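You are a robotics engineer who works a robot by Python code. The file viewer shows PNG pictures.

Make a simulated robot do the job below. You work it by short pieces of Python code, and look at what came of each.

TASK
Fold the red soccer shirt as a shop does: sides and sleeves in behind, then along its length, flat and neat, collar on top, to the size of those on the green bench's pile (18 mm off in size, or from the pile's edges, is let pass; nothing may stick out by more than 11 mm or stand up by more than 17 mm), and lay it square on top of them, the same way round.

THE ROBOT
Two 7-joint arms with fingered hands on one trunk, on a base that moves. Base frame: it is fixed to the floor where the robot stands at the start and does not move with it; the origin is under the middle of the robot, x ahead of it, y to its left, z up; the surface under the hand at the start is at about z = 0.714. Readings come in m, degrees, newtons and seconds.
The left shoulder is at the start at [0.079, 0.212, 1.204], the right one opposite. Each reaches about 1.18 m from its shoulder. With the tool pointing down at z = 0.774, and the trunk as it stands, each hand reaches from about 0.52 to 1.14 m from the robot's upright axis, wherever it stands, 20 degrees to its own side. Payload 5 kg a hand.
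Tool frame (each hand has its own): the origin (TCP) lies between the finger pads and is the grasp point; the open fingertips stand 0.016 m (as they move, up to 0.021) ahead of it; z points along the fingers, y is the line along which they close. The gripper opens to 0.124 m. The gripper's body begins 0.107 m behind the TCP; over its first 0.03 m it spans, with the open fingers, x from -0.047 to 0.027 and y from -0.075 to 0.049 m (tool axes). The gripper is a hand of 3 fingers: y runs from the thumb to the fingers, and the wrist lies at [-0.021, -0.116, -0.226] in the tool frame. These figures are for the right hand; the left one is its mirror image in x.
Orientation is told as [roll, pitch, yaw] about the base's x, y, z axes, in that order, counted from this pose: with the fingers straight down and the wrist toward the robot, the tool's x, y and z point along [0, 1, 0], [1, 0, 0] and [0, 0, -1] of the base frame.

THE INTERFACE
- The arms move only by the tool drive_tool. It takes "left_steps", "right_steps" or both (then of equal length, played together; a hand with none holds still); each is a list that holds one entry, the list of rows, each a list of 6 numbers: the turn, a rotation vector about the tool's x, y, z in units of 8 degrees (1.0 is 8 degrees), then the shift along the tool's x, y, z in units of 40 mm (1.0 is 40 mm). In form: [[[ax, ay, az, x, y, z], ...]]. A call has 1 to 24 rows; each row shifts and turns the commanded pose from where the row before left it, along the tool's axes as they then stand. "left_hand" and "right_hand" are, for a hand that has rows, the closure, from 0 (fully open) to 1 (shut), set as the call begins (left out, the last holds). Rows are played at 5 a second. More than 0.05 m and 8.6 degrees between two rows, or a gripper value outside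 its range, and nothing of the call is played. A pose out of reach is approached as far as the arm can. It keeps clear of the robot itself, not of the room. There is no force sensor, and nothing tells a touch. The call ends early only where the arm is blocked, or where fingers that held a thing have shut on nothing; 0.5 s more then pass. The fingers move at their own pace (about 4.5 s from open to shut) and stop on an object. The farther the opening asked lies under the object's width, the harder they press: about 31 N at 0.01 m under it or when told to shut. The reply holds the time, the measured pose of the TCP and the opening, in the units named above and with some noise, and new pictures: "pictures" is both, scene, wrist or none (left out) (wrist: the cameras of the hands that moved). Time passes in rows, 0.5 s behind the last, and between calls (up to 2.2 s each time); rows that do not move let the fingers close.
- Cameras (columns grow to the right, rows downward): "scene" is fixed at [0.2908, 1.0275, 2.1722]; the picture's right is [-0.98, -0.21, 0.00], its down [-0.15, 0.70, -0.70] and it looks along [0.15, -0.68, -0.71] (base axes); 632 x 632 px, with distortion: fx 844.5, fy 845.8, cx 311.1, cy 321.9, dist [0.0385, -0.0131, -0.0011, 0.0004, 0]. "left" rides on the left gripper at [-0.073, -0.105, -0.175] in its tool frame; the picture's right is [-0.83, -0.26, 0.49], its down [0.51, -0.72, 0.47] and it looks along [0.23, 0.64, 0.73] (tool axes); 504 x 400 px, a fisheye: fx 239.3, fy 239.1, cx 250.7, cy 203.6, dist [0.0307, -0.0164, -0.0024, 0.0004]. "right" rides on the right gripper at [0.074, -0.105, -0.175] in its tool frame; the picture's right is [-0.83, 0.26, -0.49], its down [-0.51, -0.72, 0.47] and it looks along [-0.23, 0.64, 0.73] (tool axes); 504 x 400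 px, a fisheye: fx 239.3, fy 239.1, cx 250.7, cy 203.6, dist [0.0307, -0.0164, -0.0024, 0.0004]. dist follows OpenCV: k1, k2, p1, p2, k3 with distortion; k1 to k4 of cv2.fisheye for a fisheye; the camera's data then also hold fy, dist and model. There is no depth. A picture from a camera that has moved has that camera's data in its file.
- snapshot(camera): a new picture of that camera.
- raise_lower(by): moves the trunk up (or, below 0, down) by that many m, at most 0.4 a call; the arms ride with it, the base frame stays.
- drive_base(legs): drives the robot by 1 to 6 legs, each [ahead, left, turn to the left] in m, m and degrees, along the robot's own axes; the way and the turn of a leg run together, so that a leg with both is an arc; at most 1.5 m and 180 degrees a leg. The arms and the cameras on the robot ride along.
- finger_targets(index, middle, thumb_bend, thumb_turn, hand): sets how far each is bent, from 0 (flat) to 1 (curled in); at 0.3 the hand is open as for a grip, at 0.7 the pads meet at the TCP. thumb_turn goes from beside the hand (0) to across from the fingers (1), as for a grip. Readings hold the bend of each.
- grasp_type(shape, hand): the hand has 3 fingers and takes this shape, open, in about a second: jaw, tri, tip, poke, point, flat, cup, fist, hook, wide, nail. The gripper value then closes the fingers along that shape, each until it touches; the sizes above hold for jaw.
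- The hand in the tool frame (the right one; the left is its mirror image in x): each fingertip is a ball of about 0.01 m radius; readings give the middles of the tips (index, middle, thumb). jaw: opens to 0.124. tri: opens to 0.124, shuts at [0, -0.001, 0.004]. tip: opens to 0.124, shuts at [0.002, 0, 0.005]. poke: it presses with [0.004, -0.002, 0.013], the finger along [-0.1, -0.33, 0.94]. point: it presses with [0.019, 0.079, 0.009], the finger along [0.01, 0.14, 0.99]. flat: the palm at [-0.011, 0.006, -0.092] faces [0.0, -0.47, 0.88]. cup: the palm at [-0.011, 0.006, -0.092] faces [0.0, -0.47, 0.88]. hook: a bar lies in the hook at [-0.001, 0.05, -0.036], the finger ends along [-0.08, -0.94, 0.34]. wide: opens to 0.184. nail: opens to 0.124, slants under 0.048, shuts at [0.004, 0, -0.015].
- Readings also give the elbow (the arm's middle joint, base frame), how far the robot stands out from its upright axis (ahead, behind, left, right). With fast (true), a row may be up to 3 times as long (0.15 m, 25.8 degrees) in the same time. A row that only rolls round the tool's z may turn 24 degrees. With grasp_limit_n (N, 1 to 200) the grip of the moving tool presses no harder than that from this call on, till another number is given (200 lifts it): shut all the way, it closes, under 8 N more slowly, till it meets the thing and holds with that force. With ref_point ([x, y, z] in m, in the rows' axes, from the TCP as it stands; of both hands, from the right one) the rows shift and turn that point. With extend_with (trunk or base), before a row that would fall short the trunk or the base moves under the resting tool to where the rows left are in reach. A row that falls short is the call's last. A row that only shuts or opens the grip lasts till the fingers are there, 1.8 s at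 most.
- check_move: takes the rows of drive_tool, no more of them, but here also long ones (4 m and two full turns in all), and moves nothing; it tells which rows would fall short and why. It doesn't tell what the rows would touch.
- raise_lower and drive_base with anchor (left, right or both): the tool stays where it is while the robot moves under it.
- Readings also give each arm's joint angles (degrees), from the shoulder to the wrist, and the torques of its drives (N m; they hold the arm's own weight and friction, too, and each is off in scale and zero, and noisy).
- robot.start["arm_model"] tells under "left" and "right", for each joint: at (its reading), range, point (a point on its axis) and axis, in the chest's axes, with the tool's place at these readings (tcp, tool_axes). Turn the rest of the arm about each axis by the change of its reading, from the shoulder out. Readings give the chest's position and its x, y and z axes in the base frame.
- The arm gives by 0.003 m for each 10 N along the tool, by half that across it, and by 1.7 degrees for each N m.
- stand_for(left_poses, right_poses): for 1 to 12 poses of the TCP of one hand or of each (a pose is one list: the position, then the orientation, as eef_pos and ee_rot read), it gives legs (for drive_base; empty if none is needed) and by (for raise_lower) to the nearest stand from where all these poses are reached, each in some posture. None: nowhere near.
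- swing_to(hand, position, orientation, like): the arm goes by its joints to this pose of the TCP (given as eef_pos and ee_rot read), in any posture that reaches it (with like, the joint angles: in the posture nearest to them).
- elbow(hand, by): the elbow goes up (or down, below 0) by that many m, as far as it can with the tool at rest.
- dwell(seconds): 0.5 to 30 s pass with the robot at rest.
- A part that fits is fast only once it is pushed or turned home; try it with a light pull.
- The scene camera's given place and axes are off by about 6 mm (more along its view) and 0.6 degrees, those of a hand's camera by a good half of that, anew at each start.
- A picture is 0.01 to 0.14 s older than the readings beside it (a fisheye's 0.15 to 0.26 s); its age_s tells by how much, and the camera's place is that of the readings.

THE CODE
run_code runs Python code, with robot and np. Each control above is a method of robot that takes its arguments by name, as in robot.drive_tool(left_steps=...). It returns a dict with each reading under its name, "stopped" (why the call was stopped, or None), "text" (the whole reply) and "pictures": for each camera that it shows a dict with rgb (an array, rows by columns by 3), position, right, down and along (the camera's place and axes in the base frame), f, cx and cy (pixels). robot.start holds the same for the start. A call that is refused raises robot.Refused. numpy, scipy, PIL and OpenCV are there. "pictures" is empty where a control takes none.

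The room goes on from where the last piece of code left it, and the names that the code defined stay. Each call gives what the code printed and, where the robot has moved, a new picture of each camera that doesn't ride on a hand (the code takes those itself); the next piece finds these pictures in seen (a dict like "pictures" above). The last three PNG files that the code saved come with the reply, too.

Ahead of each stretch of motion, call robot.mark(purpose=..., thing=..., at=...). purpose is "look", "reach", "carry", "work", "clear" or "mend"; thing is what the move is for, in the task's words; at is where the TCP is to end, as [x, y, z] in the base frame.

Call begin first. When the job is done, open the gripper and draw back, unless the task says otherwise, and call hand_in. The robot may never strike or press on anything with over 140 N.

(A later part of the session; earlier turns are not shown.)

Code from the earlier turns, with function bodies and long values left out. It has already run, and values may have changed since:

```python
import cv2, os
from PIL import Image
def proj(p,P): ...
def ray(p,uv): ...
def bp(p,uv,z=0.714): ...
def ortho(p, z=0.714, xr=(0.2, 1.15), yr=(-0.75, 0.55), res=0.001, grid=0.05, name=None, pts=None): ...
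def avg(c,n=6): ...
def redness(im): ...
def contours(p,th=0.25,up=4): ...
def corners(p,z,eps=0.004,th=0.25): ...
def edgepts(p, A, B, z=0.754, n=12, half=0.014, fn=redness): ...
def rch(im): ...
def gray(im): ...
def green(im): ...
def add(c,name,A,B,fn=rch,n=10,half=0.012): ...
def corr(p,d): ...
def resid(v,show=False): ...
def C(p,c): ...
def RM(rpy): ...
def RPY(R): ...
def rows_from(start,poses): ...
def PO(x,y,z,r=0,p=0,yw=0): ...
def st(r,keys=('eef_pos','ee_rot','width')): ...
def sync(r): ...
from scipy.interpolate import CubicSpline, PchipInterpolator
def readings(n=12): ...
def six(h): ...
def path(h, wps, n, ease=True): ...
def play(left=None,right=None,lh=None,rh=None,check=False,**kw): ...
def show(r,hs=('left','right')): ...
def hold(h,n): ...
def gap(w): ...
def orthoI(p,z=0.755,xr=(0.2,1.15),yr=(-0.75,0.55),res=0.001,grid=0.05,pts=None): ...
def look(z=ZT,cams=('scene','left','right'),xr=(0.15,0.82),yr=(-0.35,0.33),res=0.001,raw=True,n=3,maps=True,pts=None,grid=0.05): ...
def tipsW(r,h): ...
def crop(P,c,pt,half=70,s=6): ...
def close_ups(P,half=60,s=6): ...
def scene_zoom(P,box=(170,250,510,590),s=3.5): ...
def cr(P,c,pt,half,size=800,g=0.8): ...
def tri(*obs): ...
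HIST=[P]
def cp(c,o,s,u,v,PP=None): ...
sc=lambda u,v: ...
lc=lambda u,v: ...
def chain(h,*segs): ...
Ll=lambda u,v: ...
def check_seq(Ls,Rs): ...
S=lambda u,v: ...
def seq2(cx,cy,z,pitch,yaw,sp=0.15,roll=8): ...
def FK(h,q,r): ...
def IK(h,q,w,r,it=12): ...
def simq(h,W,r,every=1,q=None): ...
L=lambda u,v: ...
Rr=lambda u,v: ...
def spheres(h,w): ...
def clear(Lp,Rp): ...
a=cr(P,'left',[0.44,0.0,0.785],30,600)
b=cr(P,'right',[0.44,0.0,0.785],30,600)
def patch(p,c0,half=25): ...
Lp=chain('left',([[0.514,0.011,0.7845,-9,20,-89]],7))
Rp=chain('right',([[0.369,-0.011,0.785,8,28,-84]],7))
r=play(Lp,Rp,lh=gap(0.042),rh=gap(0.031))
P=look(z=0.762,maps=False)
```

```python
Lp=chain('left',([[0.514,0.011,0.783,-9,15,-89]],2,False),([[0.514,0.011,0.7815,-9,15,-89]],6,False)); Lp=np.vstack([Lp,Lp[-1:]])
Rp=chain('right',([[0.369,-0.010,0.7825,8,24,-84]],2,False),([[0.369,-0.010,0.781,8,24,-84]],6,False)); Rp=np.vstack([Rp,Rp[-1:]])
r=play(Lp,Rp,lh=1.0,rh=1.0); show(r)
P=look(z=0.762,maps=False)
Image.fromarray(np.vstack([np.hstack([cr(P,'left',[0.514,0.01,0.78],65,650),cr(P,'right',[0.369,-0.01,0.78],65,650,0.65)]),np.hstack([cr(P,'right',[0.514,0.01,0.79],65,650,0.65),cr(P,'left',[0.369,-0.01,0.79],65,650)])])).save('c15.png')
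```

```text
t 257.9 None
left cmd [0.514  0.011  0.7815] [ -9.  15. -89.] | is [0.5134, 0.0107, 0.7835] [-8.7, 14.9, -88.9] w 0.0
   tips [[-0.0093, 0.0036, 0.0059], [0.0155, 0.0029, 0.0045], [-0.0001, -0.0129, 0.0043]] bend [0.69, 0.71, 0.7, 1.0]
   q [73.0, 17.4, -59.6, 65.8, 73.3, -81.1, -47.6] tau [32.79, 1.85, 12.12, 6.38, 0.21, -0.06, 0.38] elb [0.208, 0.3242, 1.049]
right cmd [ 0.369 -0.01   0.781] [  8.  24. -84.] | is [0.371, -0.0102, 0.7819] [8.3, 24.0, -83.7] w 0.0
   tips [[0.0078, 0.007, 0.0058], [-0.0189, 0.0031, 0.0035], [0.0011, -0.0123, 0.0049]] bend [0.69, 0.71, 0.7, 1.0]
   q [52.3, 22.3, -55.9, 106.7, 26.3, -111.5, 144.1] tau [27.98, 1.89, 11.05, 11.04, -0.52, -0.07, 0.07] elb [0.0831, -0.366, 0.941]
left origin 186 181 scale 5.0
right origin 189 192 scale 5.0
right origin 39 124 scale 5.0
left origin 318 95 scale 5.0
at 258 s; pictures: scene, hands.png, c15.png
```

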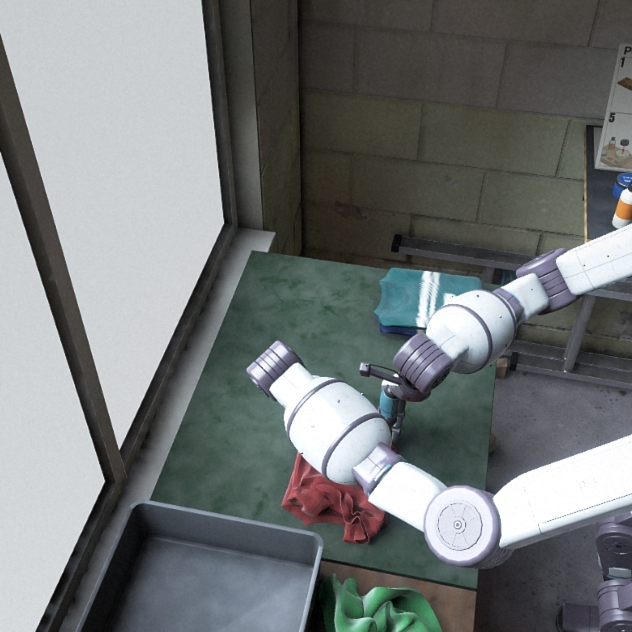

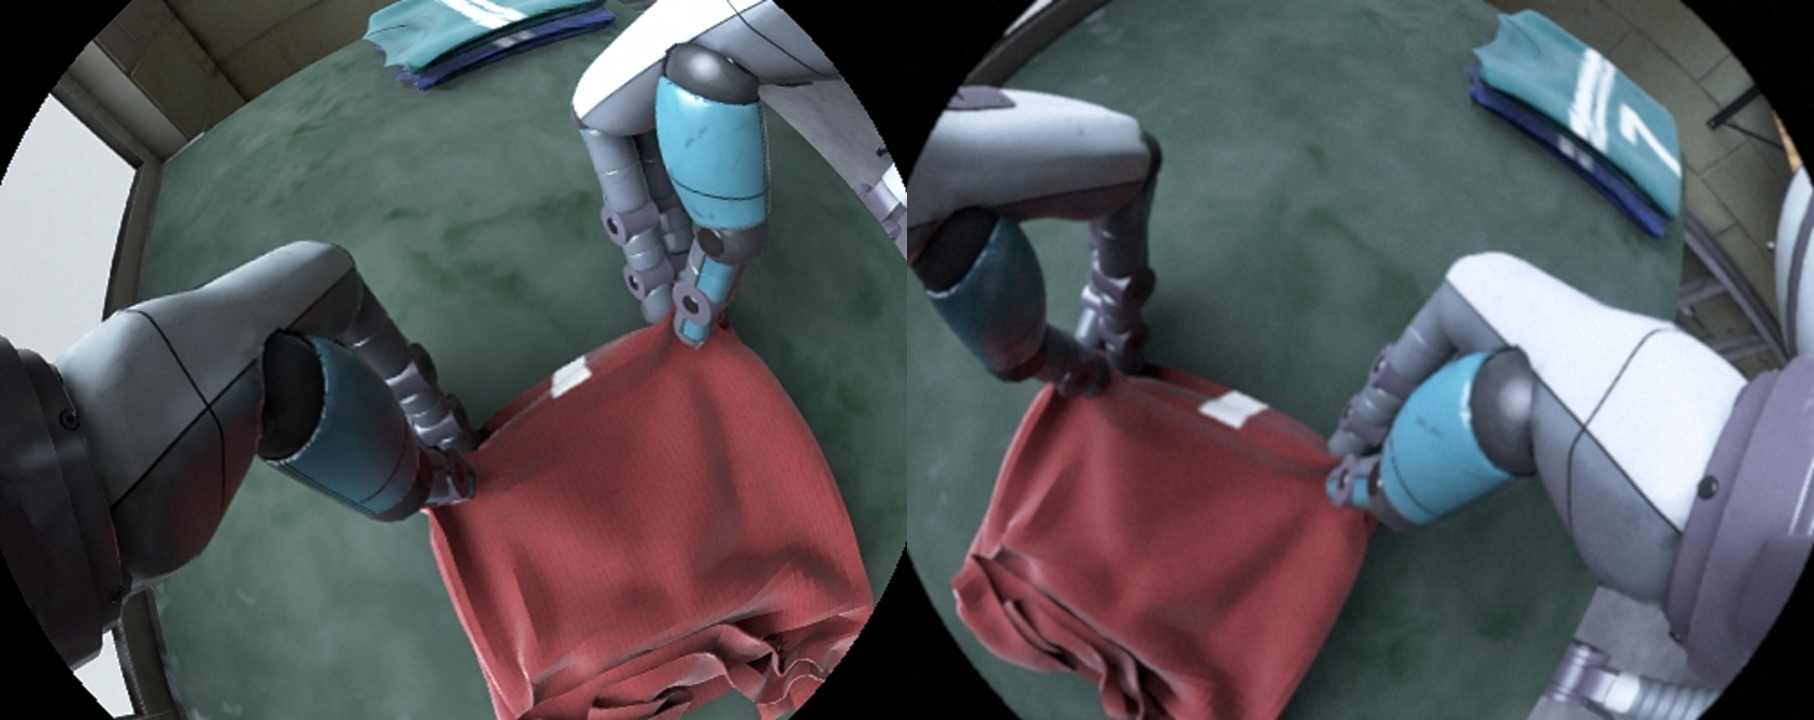

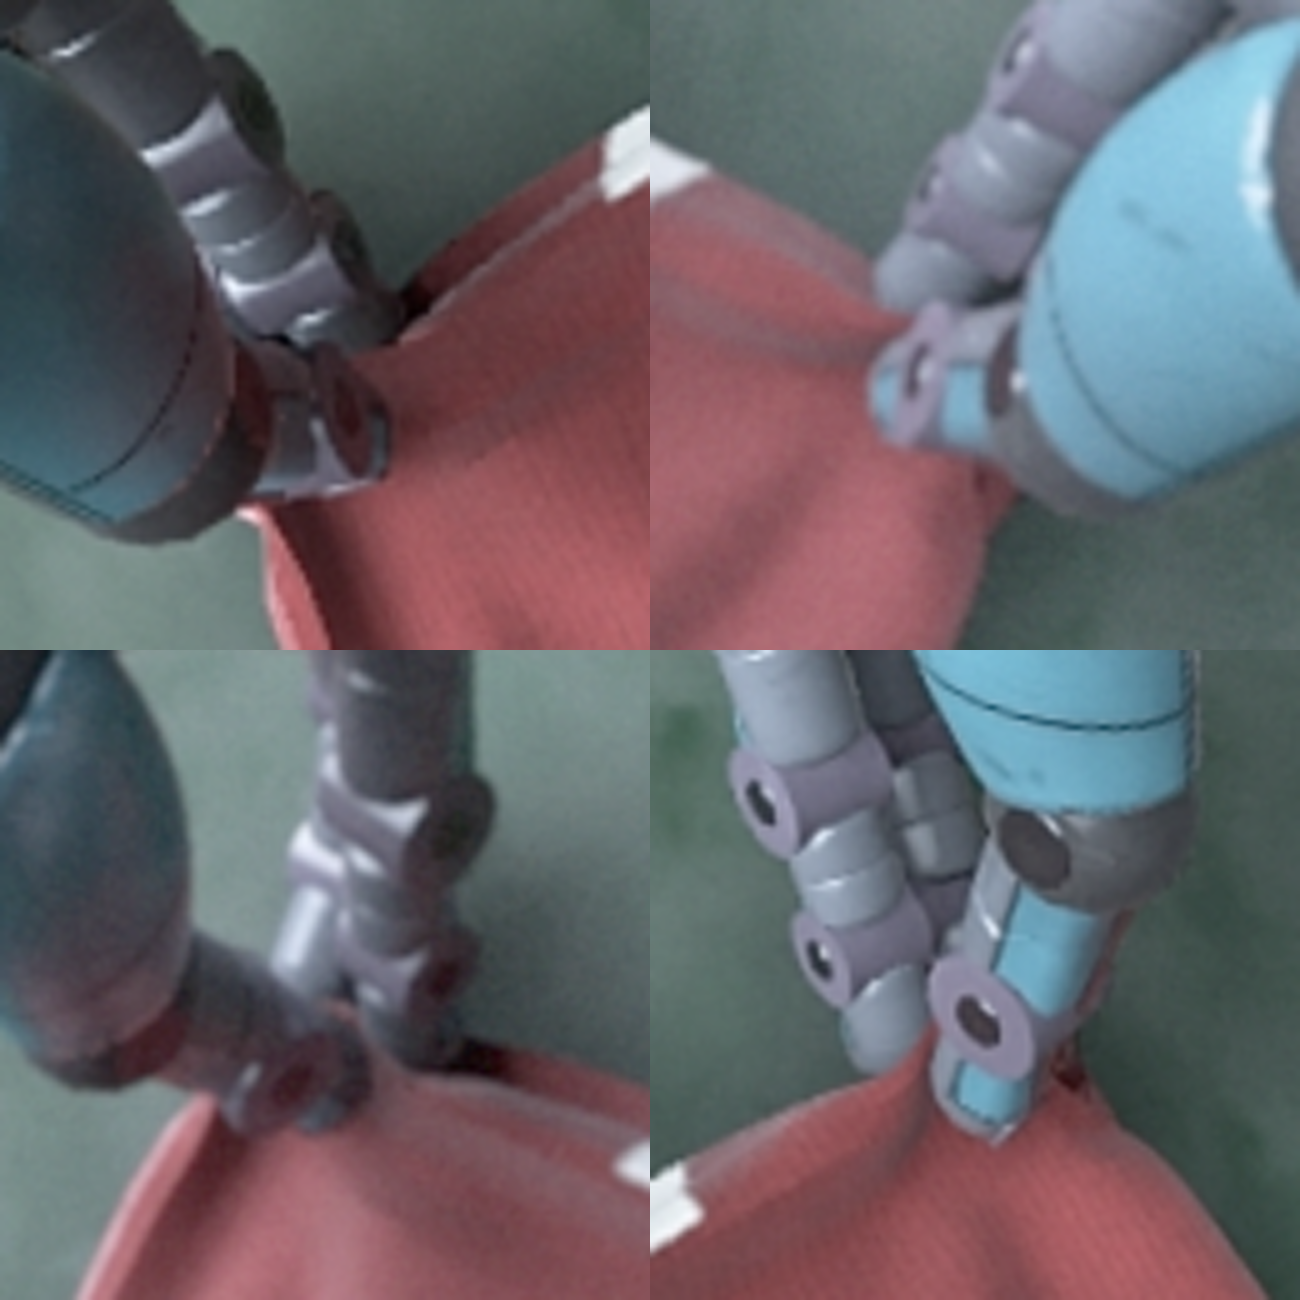

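```python
def pair(cx,cy,z,psi,pl,pr,sp=0.146,dz=0,yl=-5,yr=1):
    d=np.array([-np.sin(np.radians(psi)),np.cos(np.radians(psi))])*sp/2
    return [cx+d[0],cy+d[1],z+dz/2,-9,pl,psi+yl],[cx-d[0],cy-d[1],z-dz/2,8,pr,psi+yr]
def pp(K,n,ease=True):
    # interpolate in pair coordinates so that the spacing is kept
    a,b=six('left'),six('right'); d=a[:2]-b[:2]; psi=np.degrees(np.arctan2(-d[0],d[1]))
    k0=[*(a[:2]+b[:2])/2,(a[2]+b[2])/2,psi,a[4],b[4],np.hypot(*d),a[2]-b[2],a[5]-psi,b[5]-psi]
    dflt=[0]*6+[0.146,0,-5,1]
    W=np.array([k0]+[list(k)+dflt[len(k):] for k in K],float)
    s=np.maximum(np.linalg.norm(np.diff(W[:,:3],axis=0),axis=1),np.abs(np.diff(W[:,3:6],axis=0)).max(1)/250)+1e-6; s=np.r_[0,np.cumsum(s)]/s.sum()
    t=np.arange(1,n+1)/n
    if ease: t=0.3*t+0.7*(0.5-0.5*np.cos(np.pi*t))
    V=[pair(*v) for v in PchipInterpolator(s,W)(t)]
    return np.array([v[0] for v in V]),np.array([v[1] for v in V])
Lp,Rp=pp([[0.442,0.015,0.87,-83,11,19,0.146,0,-6,-1],[0.442,0.03,0.96,-73,3,10],[0.445,0.01,1.04,-56,-5,1],[0.447,-0.03,1.07,-45,-8,-3]],22)
print(min(clear(Lp,Rp))); play(Lp,Rp,check=True); simq('right',Rp,r,4);
```

```text
0.023
left_steps max step 0.021 4.4
right_steps max step 0.021 4.5
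['every row is in reach']
right [  0.369  -0.009   0.786   8.     23.807 -84.156] q [  52.   22.  -56.  107.   27. -113.  145.] e 0.0 elb [ 0.08 -0.36  0.94] wr [0.32 0.   1.03]
right [  0.369  -0.001   0.829   8.     21.727 -84.531] q [  60.   23.  -62.  109.   34. -115.  152.] e 0.004 elb [ 0.13 -0.37  0.98] wr [0.31 0.02 1.08]
right [  0.37    0.01    0.897   8.     16.692 -81.999] q [  80.   25.  -78.  111.   51. -115.  163.] e 0.002 elb [ 0.21 -0.38  1.1 ] wr [0.31 0.05 1.14]
right [  0.373   0.005   0.975   8.      8.357 -69.517] q [  97.   24.  -89.  115.   60. -115.  159.] e 0.001 elb [ 0.26 -0.38  1.21] wr [0.3  0.06 1.21]
right [  0.385  -0.032   1.041   8.      0.834 -54.609] q [ 106.   29.  -92.  121.   58. -114.  144.] e 0.0 elb [ 0.26 -0.41  1.28] wr [0.28 0.03 1.26]
right [  0.394  -0.075   1.067   8.     -2.622 -45.212] q [ 110.   36.  -94.  126.   53. -109.  132.] e 0.0 elb [ 0.23 -0.46  1.31] wr [ 0.27 -0.02  1.28]
right [  0.395  -0.082   1.07    8.     -3.    -44.   ] q [ 110.   37.  -94.  126.   53. -108.  131.] e 0.0 elb [ 0.22 -0.47  1.31] wr [ 0.27 -0.03  1.28]
at 258 s; pictures: scene
```

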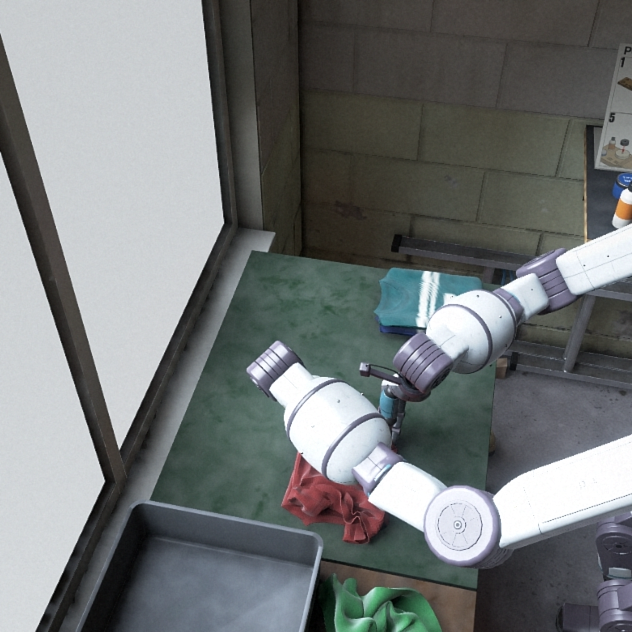

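```python
for K in ([[0.452,-0.005,0.85,-77,8,15],[0.47,-0.04,0.94,-60,-2,4],[0.485,-0.10,1.02,-42,-9,-5],[0.49,-0.17,1.072,-28,-12,-9]],):
    Lp,Rp=pp(K,24)
    print(min(clear(Lp,Rp))); play(Lp,Rp,check=True); simq('right',Rp,r,3); simq('left',Rp*0+Lp,r,6);
```

```text
0.022
left_steps max step 0.019 4.5
right_steps max step 0.024 4.5
['every row is in reach']
right [  0.37   -0.01    0.787   8.     23.251 -83.473] q [  53.   22.  -56.  107.   26. -113.  144.] e 0.0 elb [ 0.09 -0.36  0.94] wr [0.32 0.   1.03]
right [  0.374  -0.014   0.816   8.     19.408 -80.088] q [  58.   23.  -60.  108.   29. -115.  144.] e 0.003 elb [ 0.12 -0.37  0.97] wr [0.32 0.01 1.06]
right [  0.383  -0.024   0.86    8.     13.773 -74.868] q [  72.   27.  -73.  110.   39. -115.  148.] e 0.003 elb [ 0.18 -0.4   1.05] wr [0.32 0.02 1.1 ]
right [  0.398  -0.056   0.913   8.      7.227 -64.913] q [  82.   31.  -80.  114.   42. -115.  141.] e 0.0 elb [ 0.2  -0.43  1.12] wr [0.31 0.   1.15]
right [  0.416  -0.098   0.966   8.      0.9   -53.461] q [  88.   37.  -82.  119.   40. -113.  129.] e 0.0 elb [ 0.2  -0.47  1.17] wr [ 0.31 -0.04  1.19]
right [  0.433  -0.145   1.013   8.     -4.307 -42.822] q [  93.   44.  -83.  123.   37. -106.  116.] e 0.0 elb [ 0.18 -0.52  1.21] wr [ 0.3  -0.09  1.22]
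right [  0.446  -0.189   1.045   8.     -7.163 -34.526] q [ 96.  51. -83. 126.  36. -98. 106.] e 0.0 elb [ 0.14 -0.56  1.24] wr [ 0.3  -0.15  1.25]
right [  0.453  -0.222   1.065   8.     -8.611 -29.018] q [ 97.  57. -82. 126.  37. -91.  99.] e 0.0 elb [ 0.1  -0.59  1.25] wr [ 0.3  -0.2   1.27]
right [  0.456  -0.234   1.072   8.     -9.    -27.   ] q [ 98.  59. -82. 126.  37. -88.  96.] e 0.0 elb [ 0.09 -0.6   1.26] wr [ 0.3  -0.21  1.27]
left [  0.515   0.011   0.787  -9.     14.449 -88.585] q [ 73.  17. -59.  66.  74. -81. -48.] e 0.0 elb [0.21 0.32 1.05] wr [0.57 0.07 1.03]
left [  0.525   0.011   0.86   -9.      6.946 -80.868] q [ 73.  21. -54.  73.  77. -80. -40.] e 0.0 elb [0.2  0.36 1.06] wr [0.57 0.11 1.09]
left [  0.535  -0.013   0.966  -9.     -4.498 -59.461] q [ 71.  26. -46.  88.  72. -71. -14.] e 0.0 elb [0.18 0.4  1.05] wr [0.52 0.13 1.18]
left [  0.53   -0.07    1.045  -9.    -10.64  -40.526] q [ 71.  23. -45. 100.  53. -70.  15.] e 0.0 elb [0.19 0.38 1.05] wr [0.45 0.07 1.24]
left [  0.524  -0.106   1.072  -9.    -12.    -33.   ] q [ 72.  20. -46. 103.  43. -73.  27.] e 0.0 elb [0.2  0.35 1.05] wr [0.42 0.03 1.26]
at 258 s; pictures: scene
```

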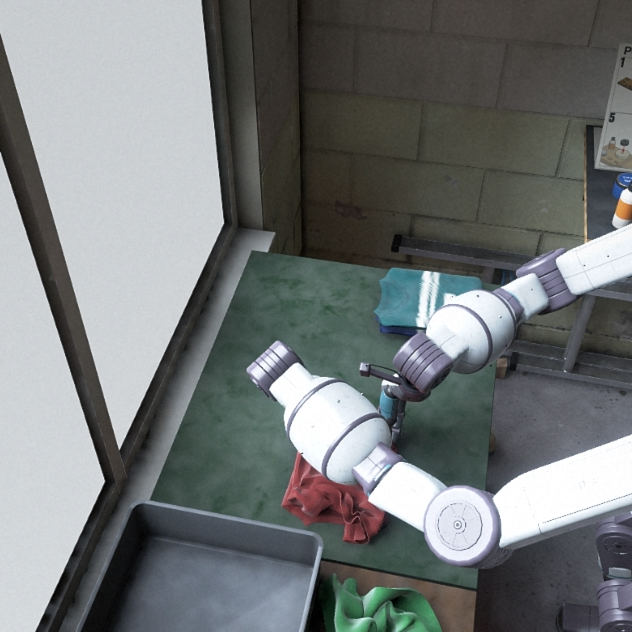

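```python
robot.mark(purpose='carry',thing='folded red shirt',at=[0.228,-0.33,0.825])
Lall,Rall=Lp,Rp
r=play(Lall[:9],Rall[:9]); show(r)
P=look(z=0.762,maps=False); scene_zoom(P)
```

```text
t 260.3 None
left cmd [0.5292 0.0073 0.8946] [ -9.    3.  -74.8] | is [0.5294, 0.0084, 0.8951] [-9.1, 2.9, -74.7] w 0.0
   tips [[-0.0093, 0.0036, 0.0059], [0.0165, 0.0024, 0.004], [0.0008, -0.0127, 0.0054]] bend [0.7, 0.71, 0.7, 1.0]
   q [72.4, 23.1, -50.4, 77.5, 77.5, -77.8, -33.3] tau [34.91, 3.71, 16.35, 7.09, 0.7, 0.74, 0.31] elb [0.196, 0.3731, 1.0561]
right cmd [ 0.3921 -0.0431  0.8946] [  8.    9.4 -68.8] | is [0.3937, -0.0438, 0.8946] [7.7, 9.3, -69.0] w 0.0
   tips [[0.0076, 0.0084, 0.0057], [-0.016, 0.0029, 0.0055], [0.002, -0.0118, 0.0038]] bend [0.69, 0.71, 0.7, 1.0]
   q [79.6, 29.2, -78.3, 112.4, 42.4, -115.4, 144.9] tau [35.53, 2.05, 15.94, 6.36, -0.8, -0.42, 0.02] elb [0.2009, -0.4151, 1.1]
at 261 s; pictures: scene, hands.png, zoom.png
```

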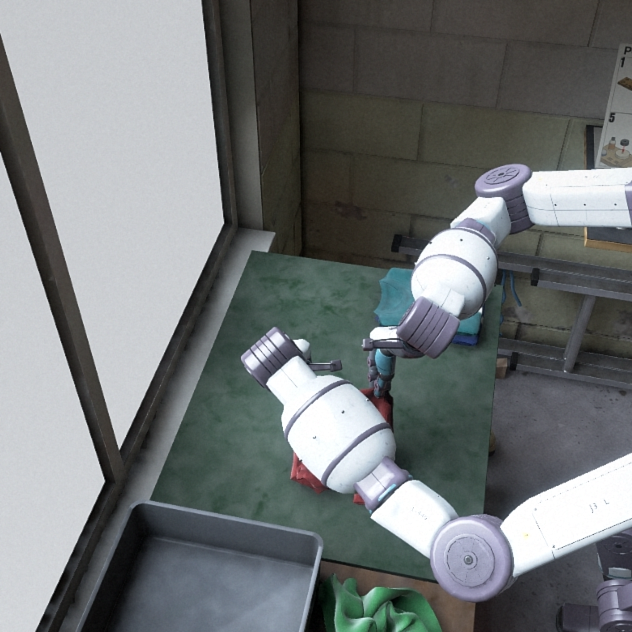

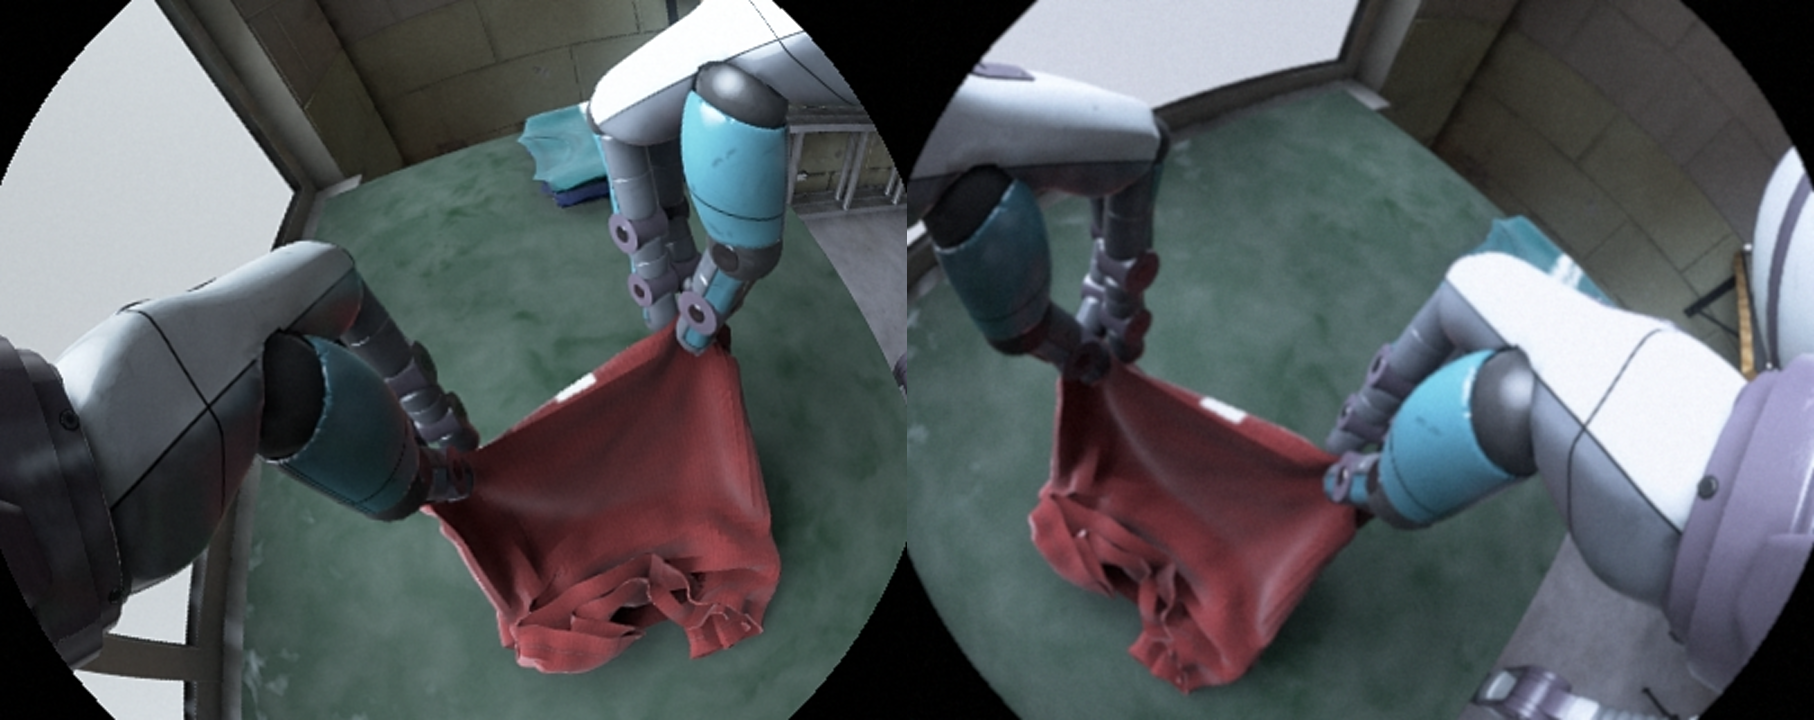

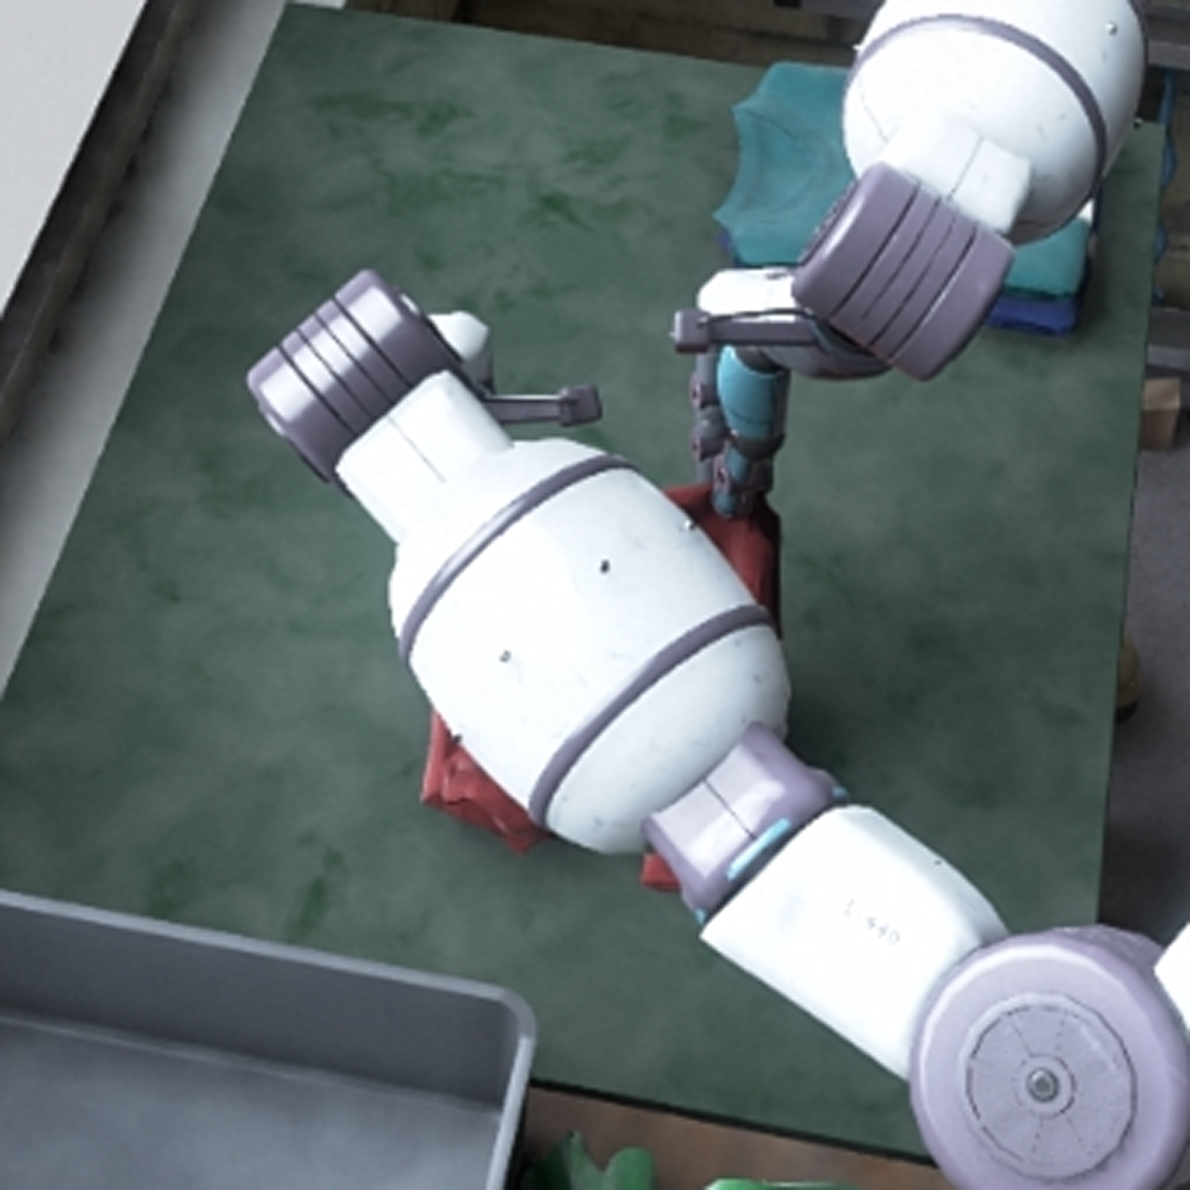

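```python
r=play(Lall[9:],Rall[9:]); show(r)
P=look(z=0.762,maps=False); scene_zoom(P,(200,170,540,510))
```

```text
t 264.1 None
left cmd [ 0.5243 -0.1055  1.072 ] [ -9. -12. -33.] | is [0.5242, -0.1051, 1.0727] [-8.7, -12.1, -33.0] w 0.0
   tips [[-0.0093, 0.0036, 0.0059], [0.0165, 0.0024, 0.004], [0.0003, -0.0126, 0.0048]] bend [0.7, 0.71, 0.7, 1.0]
   q [72.1, 20.1, -46.7, 103.3, 42.7, -73.1, 27.4] tau [31.7, 0.53, 15.9, 7.48, -0.53, 1.63, 0.33] elb [0.201, 0.3509, 1.053]
right cmd [ 0.4557 -0.2345  1.072 ] [  8.  -9. -27.] | is [0.4579, -0.2353, 1.0719] [8.2, -8.8, -27.1] w 0.0
   tips [[0.0086, 0.0082, 0.0057], [-0.0155, 0.0019, 0.0046], [0.0014, -0.011, 0.0041]] bend [0.68, 0.71, 0.7, 1.0]
   q [104.7, 59.4, -90.0, 126.1, 39.2, -84.8, 98.9] tau [30.35, 2.23, 17.88, 1.12, -1.62, 0.35, 0.09] elb [0.094, -0.6061, 1.2901]
at 265 s; pictures: scene, hands.png, zoom.png
```

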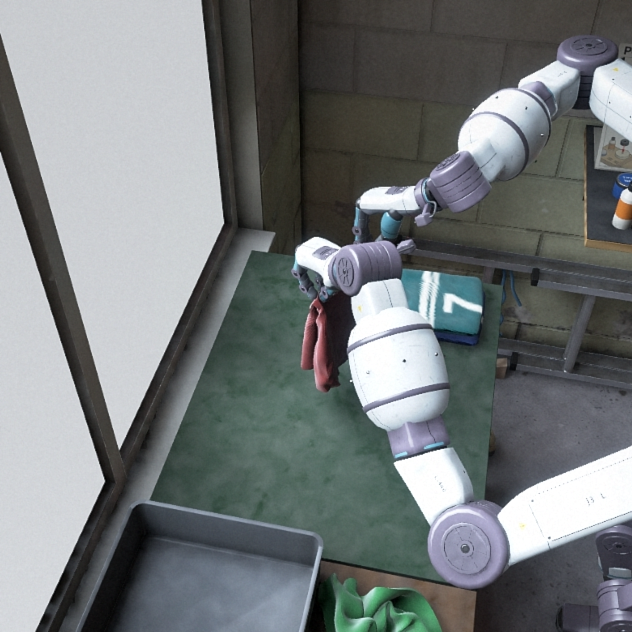

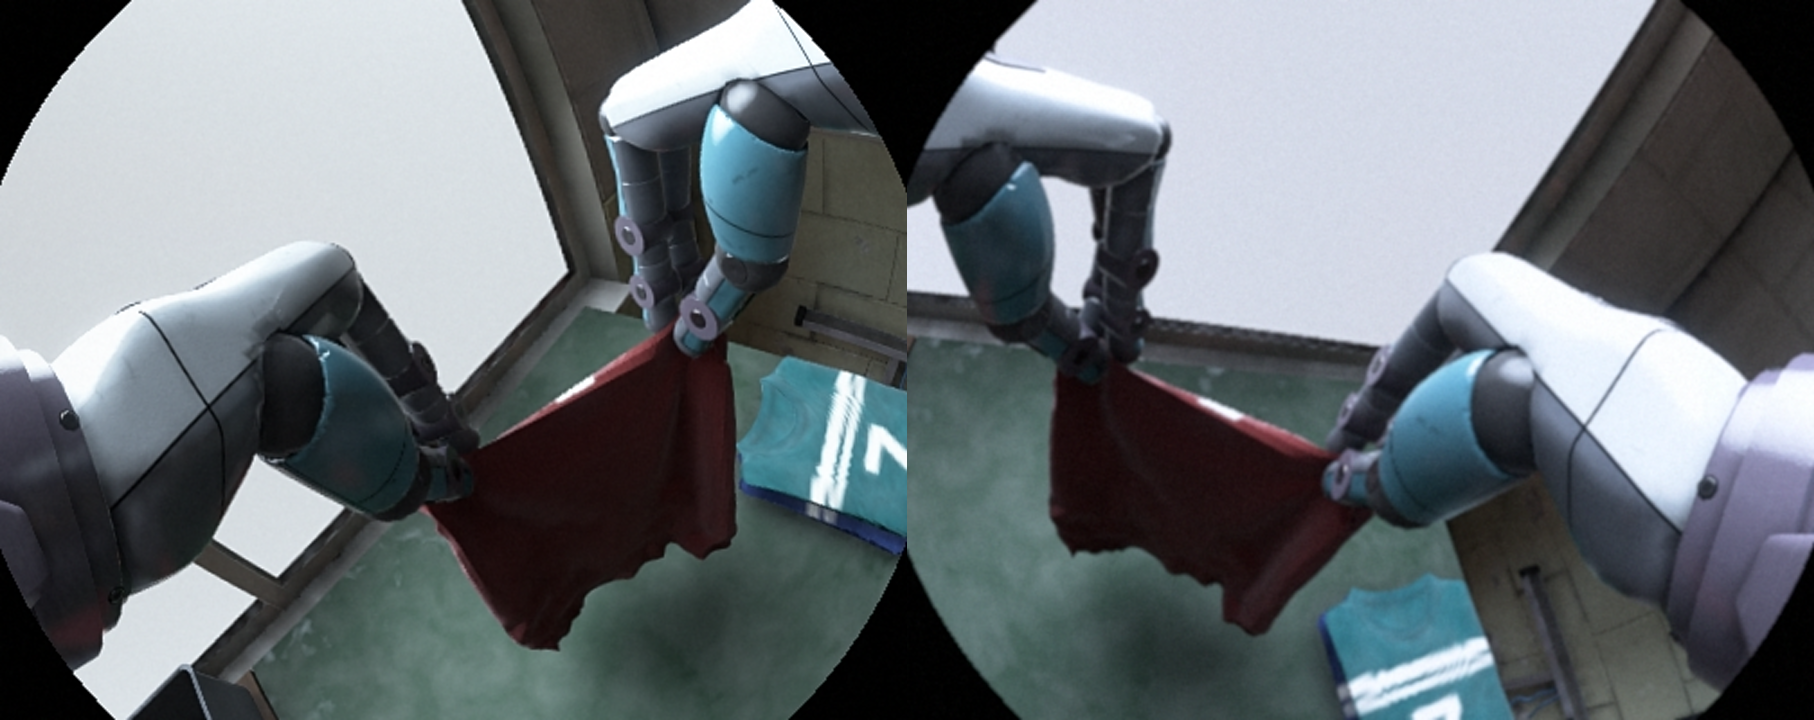

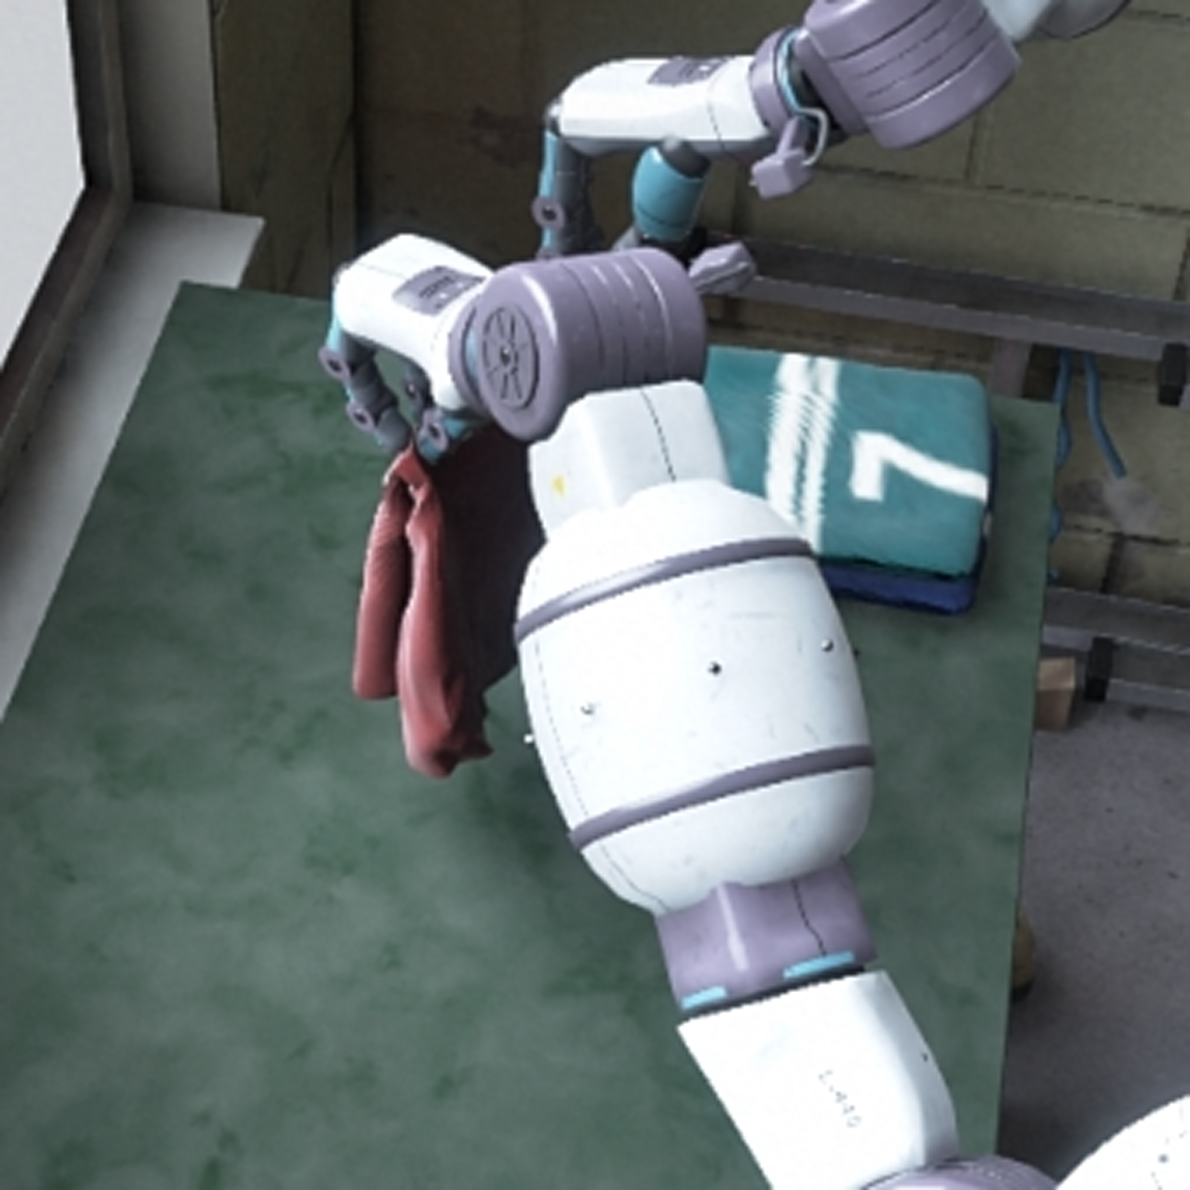

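```python
P=look(z=0.762,maps=False,raw=False,n=6)
a=cr(P,'left',[0.48,-0.17,0.97],110,880,0.45); b=cr(P,'right',[0.48,-0.17,0.97],110,880,0.45)
Image.fromarray(np.hstack([a,b])).save('c16.png')
Image.fromarray(cr(P,'scene',[0.52,-0.11,0.93],60,960,0.55)).save('c17.png')
print(P['left']['position'],P['right']['position'])
```

```text
left origin 236 158 scale 4.0
right origin 54 170 scale 4.0
scene origin 263 277 scale 8.0
[ 0.3813 -0.0635  1.2297] [ 0.363  -0.1353  1.2365]
at 265 s; pictures: c16.png, c17.png
```

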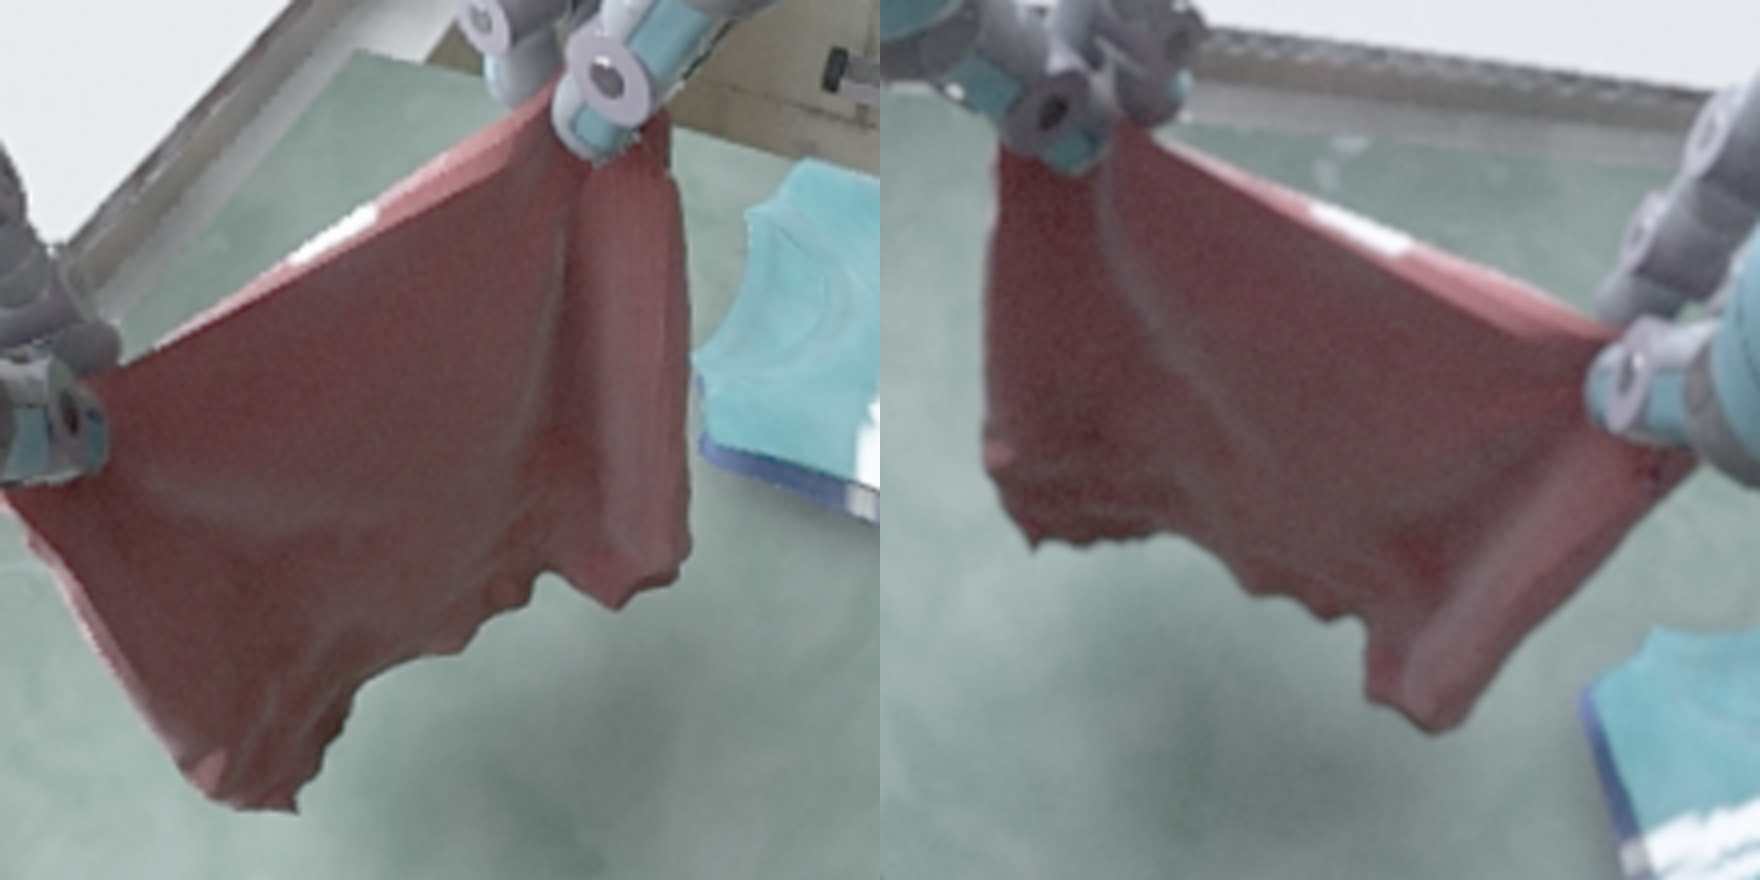

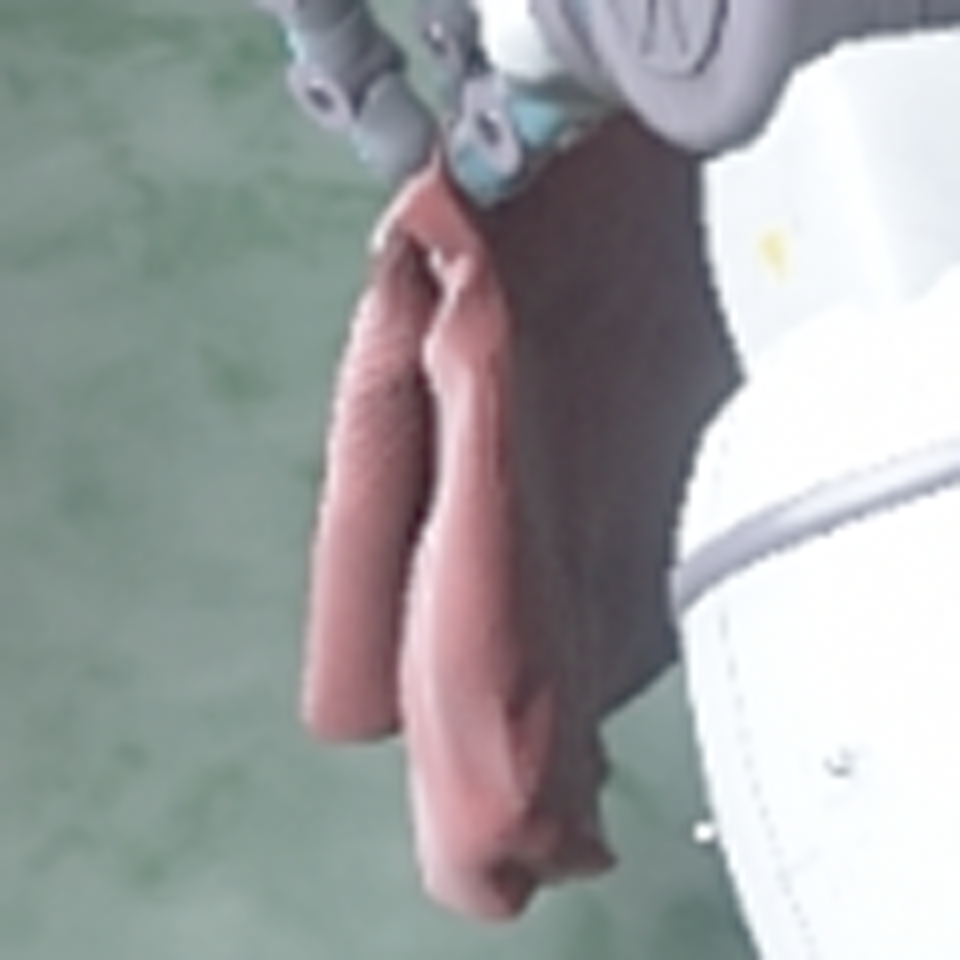

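```python
L=lambda u,v: cp('left',(236,158),4,u,v); Rr=lambda u,v: cp('right',(54,170),4,u-880,v); S=lambda u,v: cp('scene',(263,277),8,u,v)
def loc(X):
    a,b=np.array(r['left_eef_pos']),np.array(r['right_eef_pos']); c=(a+b)/2; e=(a-b); e[2]=0; e/=np.linalg.norm(e); f=np.array([e[1],-e[0],0])
    d=np.atleast_2d(X)-c; return np.c_[d@f,d@e,d[:,2]].round(3)
for nm,o in dict(spike=[L(297,808),Rr(1033,548),S(612,860)],dimple=[L(210,765),Rr(998,455),S(535,735)],rtip=[L(618,607),Rr(1432,732)],rtip2=[L(618,607),Rr(1368,695)],notch=[L(545,572),Rr(1362,618)],t1=[L(525,605),Rr(1330,618)],t2=[L(460,652),Rr(1252,592)],patch=[L(335,235),Rr(1362,228)]).items():
    X,e=tri(*o); print(nm,X.round(3),e,loc(X))
# scene rays against planes of constant lateral offset
a,b=np.array(r['left_eef_pos']),np.array(r['right_eef_pos']); c=(a+b)/2; e=(a-b); e[2]=0; e/=np.linalg.norm(e)
for nm,uv in dict(chest=(350,742),hem=(480,918),top=(430,170),ear=(440,260),bulge=(430,345)).items():
    p,q=S(*uv); d=ray(p,q)[0]
    print(nm,[loc(p['position']+d*((c+e*s-p['position'])@e)/(d@e))[0] for s in(0.08,0.10,0.12)])
for nm,cam,uvs in [('L',L,[(0,500),(30,540),(110,660),(185,775),(670,120),(685,250),(690,450),(688,555)]),('R',Rr,[(998,150),(985,300),(985,460),(1695,470),(1600,570),(1520,650),(1465,718)])]:
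    f=np.array([e[1],-e[0],0])
    for uv in uvs:
        p,q=cam(*uv); d=ray(p,q)[0]; print(nm,uv,[loc(p['position']+d*((c+f*s-p['position'])@f)/(d@f))[0] for s in(0,-0.015,-0.03)])
```

```text
spike [ 0.479 -0.062  0.853] [2.3, 2.1, 1.5] [[-0.06   0.091 -0.219]]
dimple [ 0.498 -0.056  0.903] [3.0, 2.0, 1.5] [[-0.046  0.105 -0.169]]
rtip [ 0.439 -0.267  0.612] [2.3, 2.3] [[-0.002 -0.11  -0.461]]
rtip2 [ 0.425 -0.196  0.83 ] [1.1, 1.1] [[-0.047 -0.053 -0.242]]
notch [ 0.462 -0.201  0.814] [0.6, 0.6] [[-0.012 -0.04  -0.259]]
t1 [ 0.466 -0.188  0.797] [1.0, 1.0] [[-0.014 -0.027 -0.275]]
t2 [ 0.478 -0.154  0.802] [0.8, 0.8] [[-0.019  0.008 -0.271]]
patch [ 0.497 -0.17   1.057] [1.2, 1.3] [[ 0.005  0.003 -0.016]]
chest [array([ 0.031,  0.08 , -0.251]), array([ 0.014,  0.1  , -0.221]), array([-0.003,  0.12 , -0.191])]
hem [array([-0.013,  0.08 , -0.29 ]), array([-0.029,  0.1  , -0.259]), array([-0.045,  0.12 , -0.228])]
top [array([ 0.004,  0.08 , -0.025]), array([-0.012,  0.1  , -0.   ]), array([-0.028,  0.12 ,  0.025])]
ear [array([ 0.001,  0.08 , -0.053]), array([-0.015,  0.1  , -0.028]), array([-0.031,  0.12 , -0.002])]
bulge [array([ 0.004,  0.08 , -0.085]), array([-0.012,  0.1  , -0.058]), array([-0.028,  0.12 , -0.032])]
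L (0, 500) [array([-0.   ,  0.108, -0.036]), array([-0.015,  0.102, -0.016]), array([-0.03 ,  0.095,  0.004])]
L (30, 540) [array([ 0.   ,  0.11 , -0.058]), array([-0.015,  0.104, -0.036]), array([-0.03 ,  0.097, -0.014])]
L (110, 660) [array([-0.   ,  0.124, -0.149]), array([-0.015,  0.116, -0.118]), array([-0.03 ,  0.108, -0.086])]
L (185, 775) [array([-0.   ,  0.149, -0.31 ]), array([-0.015,  0.139, -0.262]), array([-0.03 ,  0.128, -0.214])]
L (670, 120) [array([-0.   , -0.101, -0.04 ]), array([-0.015, -0.086, -0.02 ]), array([-0.03 , -0.071,  0.   ])]
L (685, 250) [array([-0.   , -0.111, -0.106]), array([-0.015, -0.095, -0.079]), array([-0.03 , -0.079, -0.052])]
L (690, 450) [array([-0.   , -0.134, -0.272]), array([-0.015, -0.115, -0.228]), array([-0.03 , -0.097, -0.184])]
L (688, 555) [array([-0.   , -0.158, -0.441]), array([-0.015, -0.137, -0.38 ]), array([-0.03 , -0.116, -0.318])]
R (998, 150) [array([-0.   ,  0.112, -0.056]), array([-0.015,  0.096, -0.031]), array([-0.03 ,  0.08 , -0.005])]
R (985, 300) [array([ 0.   ,  0.136, -0.157]), array([-0.015,  0.117, -0.12 ]), array([-0.03 ,  0.098, -0.083])]
R (985, 460) [array([ 0.   ,  0.184, -0.368]), array([-0.015,  0.159, -0.307]), array([-0.03 ,  0.135, -0.245])]
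R (1695, 470) [array([-0.   , -0.1  , -0.049]), array([-0.015, -0.091, -0.024]), array([-0.03 , -0.083,  0.   ])]
R (1600, 570) [array([-0.   , -0.103, -0.133]), array([-0.015, -0.095, -0.099]), array([-0.03 , -0.086, -0.064])]
R (1520, 650) [array([ 0.   , -0.108, -0.249]), array([-0.015, -0.099, -0.202]), array([-0.03 , -0.089, -0.154])]
R (1465, 718) [array([ 0.   , -0.122, -0.421]), array([-0.015, -0.111, -0.354]), array([-0.03 , -0.1  , -0.286])]
at 265 s; pictures: none, as the robot has not moved
```

```python
Lp,Rp=pp([[0.492,-0.29,1.075,-11,-12,-9],[0.488,-0.404,1.066,2,-12,-9]],16)
print(min(clear(Lp,Rp))); play(Lp,Rp,check=True)
K=[pair(0.488,-0.404,1.066,2,-12,-9),pair(0.46,-0.404,1.025,2,-13,-10),pair(0.37,-0.406,0.995,2,-17,-14),pair(0.308,-0.407,0.945,2,-22,-19),pair(0.257,-0.408,0.895,2,-27,-24),pair(0.213,-0.409,0.828,2,-32,-29)]
check_seq([k[0] for k in K],[k[1] for k in K]); simq('right',[k[1] for k in K],r); simq('left',[k[0] for k in K],r); print(clear([k[0] for k in K],[k[1] for k in K]))
```

```text
0.023
left_steps max step 0.02 2.7
right_steps max step 0.021 2.7
['every row is in reach']
['every row is in reach']
right [ 0.491 -0.477  1.066  8.    -9.     3.   ] q [106.  81. -92. 105.  75. -40.  29.] e 0.0 elb [-0.07 -0.68  1.31] wr [ 0.34 -0.54  1.27]
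right [  0.463  -0.477   1.025   8.    -10.      3.   ] q [103.  84. -94. 108.  69. -34.  33.] e 0.0 elb [-0.1  -0.68  1.3 ] wr [ 0.31 -0.54  1.22]
right [  0.373  -0.479   0.995   8.    -14.      3.   ] q [ 99.  95. -98. 120.  55. -26.  44.] e 0.0 elb [-0.19 -0.69  1.31] wr [ 0.21 -0.54  1.18]
right [  0.311  -0.48    0.945   8.    -19.      3.   ] q [ 104.  101. -113.  124.   22.  -17.   68.] e 0.0 elb [-0.24 -0.69  1.3 ] wr [ 0.13 -0.54  1.12]
right [  0.26   -0.481   0.895   8.    -24.      3.   ] q [ 125.  110. -140.  125.   -5.  -12.   83.] e 0.0 elb [-0.31 -0.67  1.25] wr [ 0.07 -0.54  1.05]
right [  0.216  -0.482   0.828   8.    -29.      3.   ] q [ 139.  125. -147.  122.  -19.   -4.   81.] e 0.092 elb [-0.39 -0.62  1.16] wr [ 0.03 -0.57  1.02]
left [  0.485  -0.331   1.066  -9.    -12.     -3.   ] q [ 75.  -8. -59.  90.   6. -92.  64.] e 0.0 elb [0.22 0.11 1.06] wr [ 0.33 -0.27  1.26]
left [  0.457  -0.331   1.025  -9.    -13.     -3.   ] q [ 71.  -6. -63.  94.   2. -92.  66.] e 0.0 elb [0.2  0.13 1.03] wr [ 0.3  -0.27  1.21]
left [  0.367  -0.333   0.995  -9.    -17.     -3.   ] q [ 65.  -5. -70. 104.  -6. -97.  72.] e 0.0 elb [0.17 0.14 0.99] wr [ 0.2  -0.27  1.17]
left [  0.305  -0.334   0.945  -9.    -22.     -3.   ] q [ 61.  -3. -79. 108. -16. -97.  77.] e 0.0 elb [0.14 0.15 0.96] wr [ 0.12 -0.27  1.11]
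left [  0.254  -0.335   0.895  -9.    -27.     -3.   ] q [ 57.  -2. -87. 108. -26. -97.  83.] e 0.0 elb [0.11 0.16 0.93] wr [ 0.05 -0.27  1.04]
left [  0.21   -0.336   0.828  -9.    -32.     -3.   ] q [ 53.  -1. -96. 104. -37. -96.  90.] e 0.0 elb [0.08 0.17 0.91] wr [-0.   -0.27  0.95]
[np.float64(0.023), np.float64(0.024), np.float64(0.025), np.float64(0.026), np.float64(0.027), np.float64(0.028)]
at 265 s; pictures: scene
```

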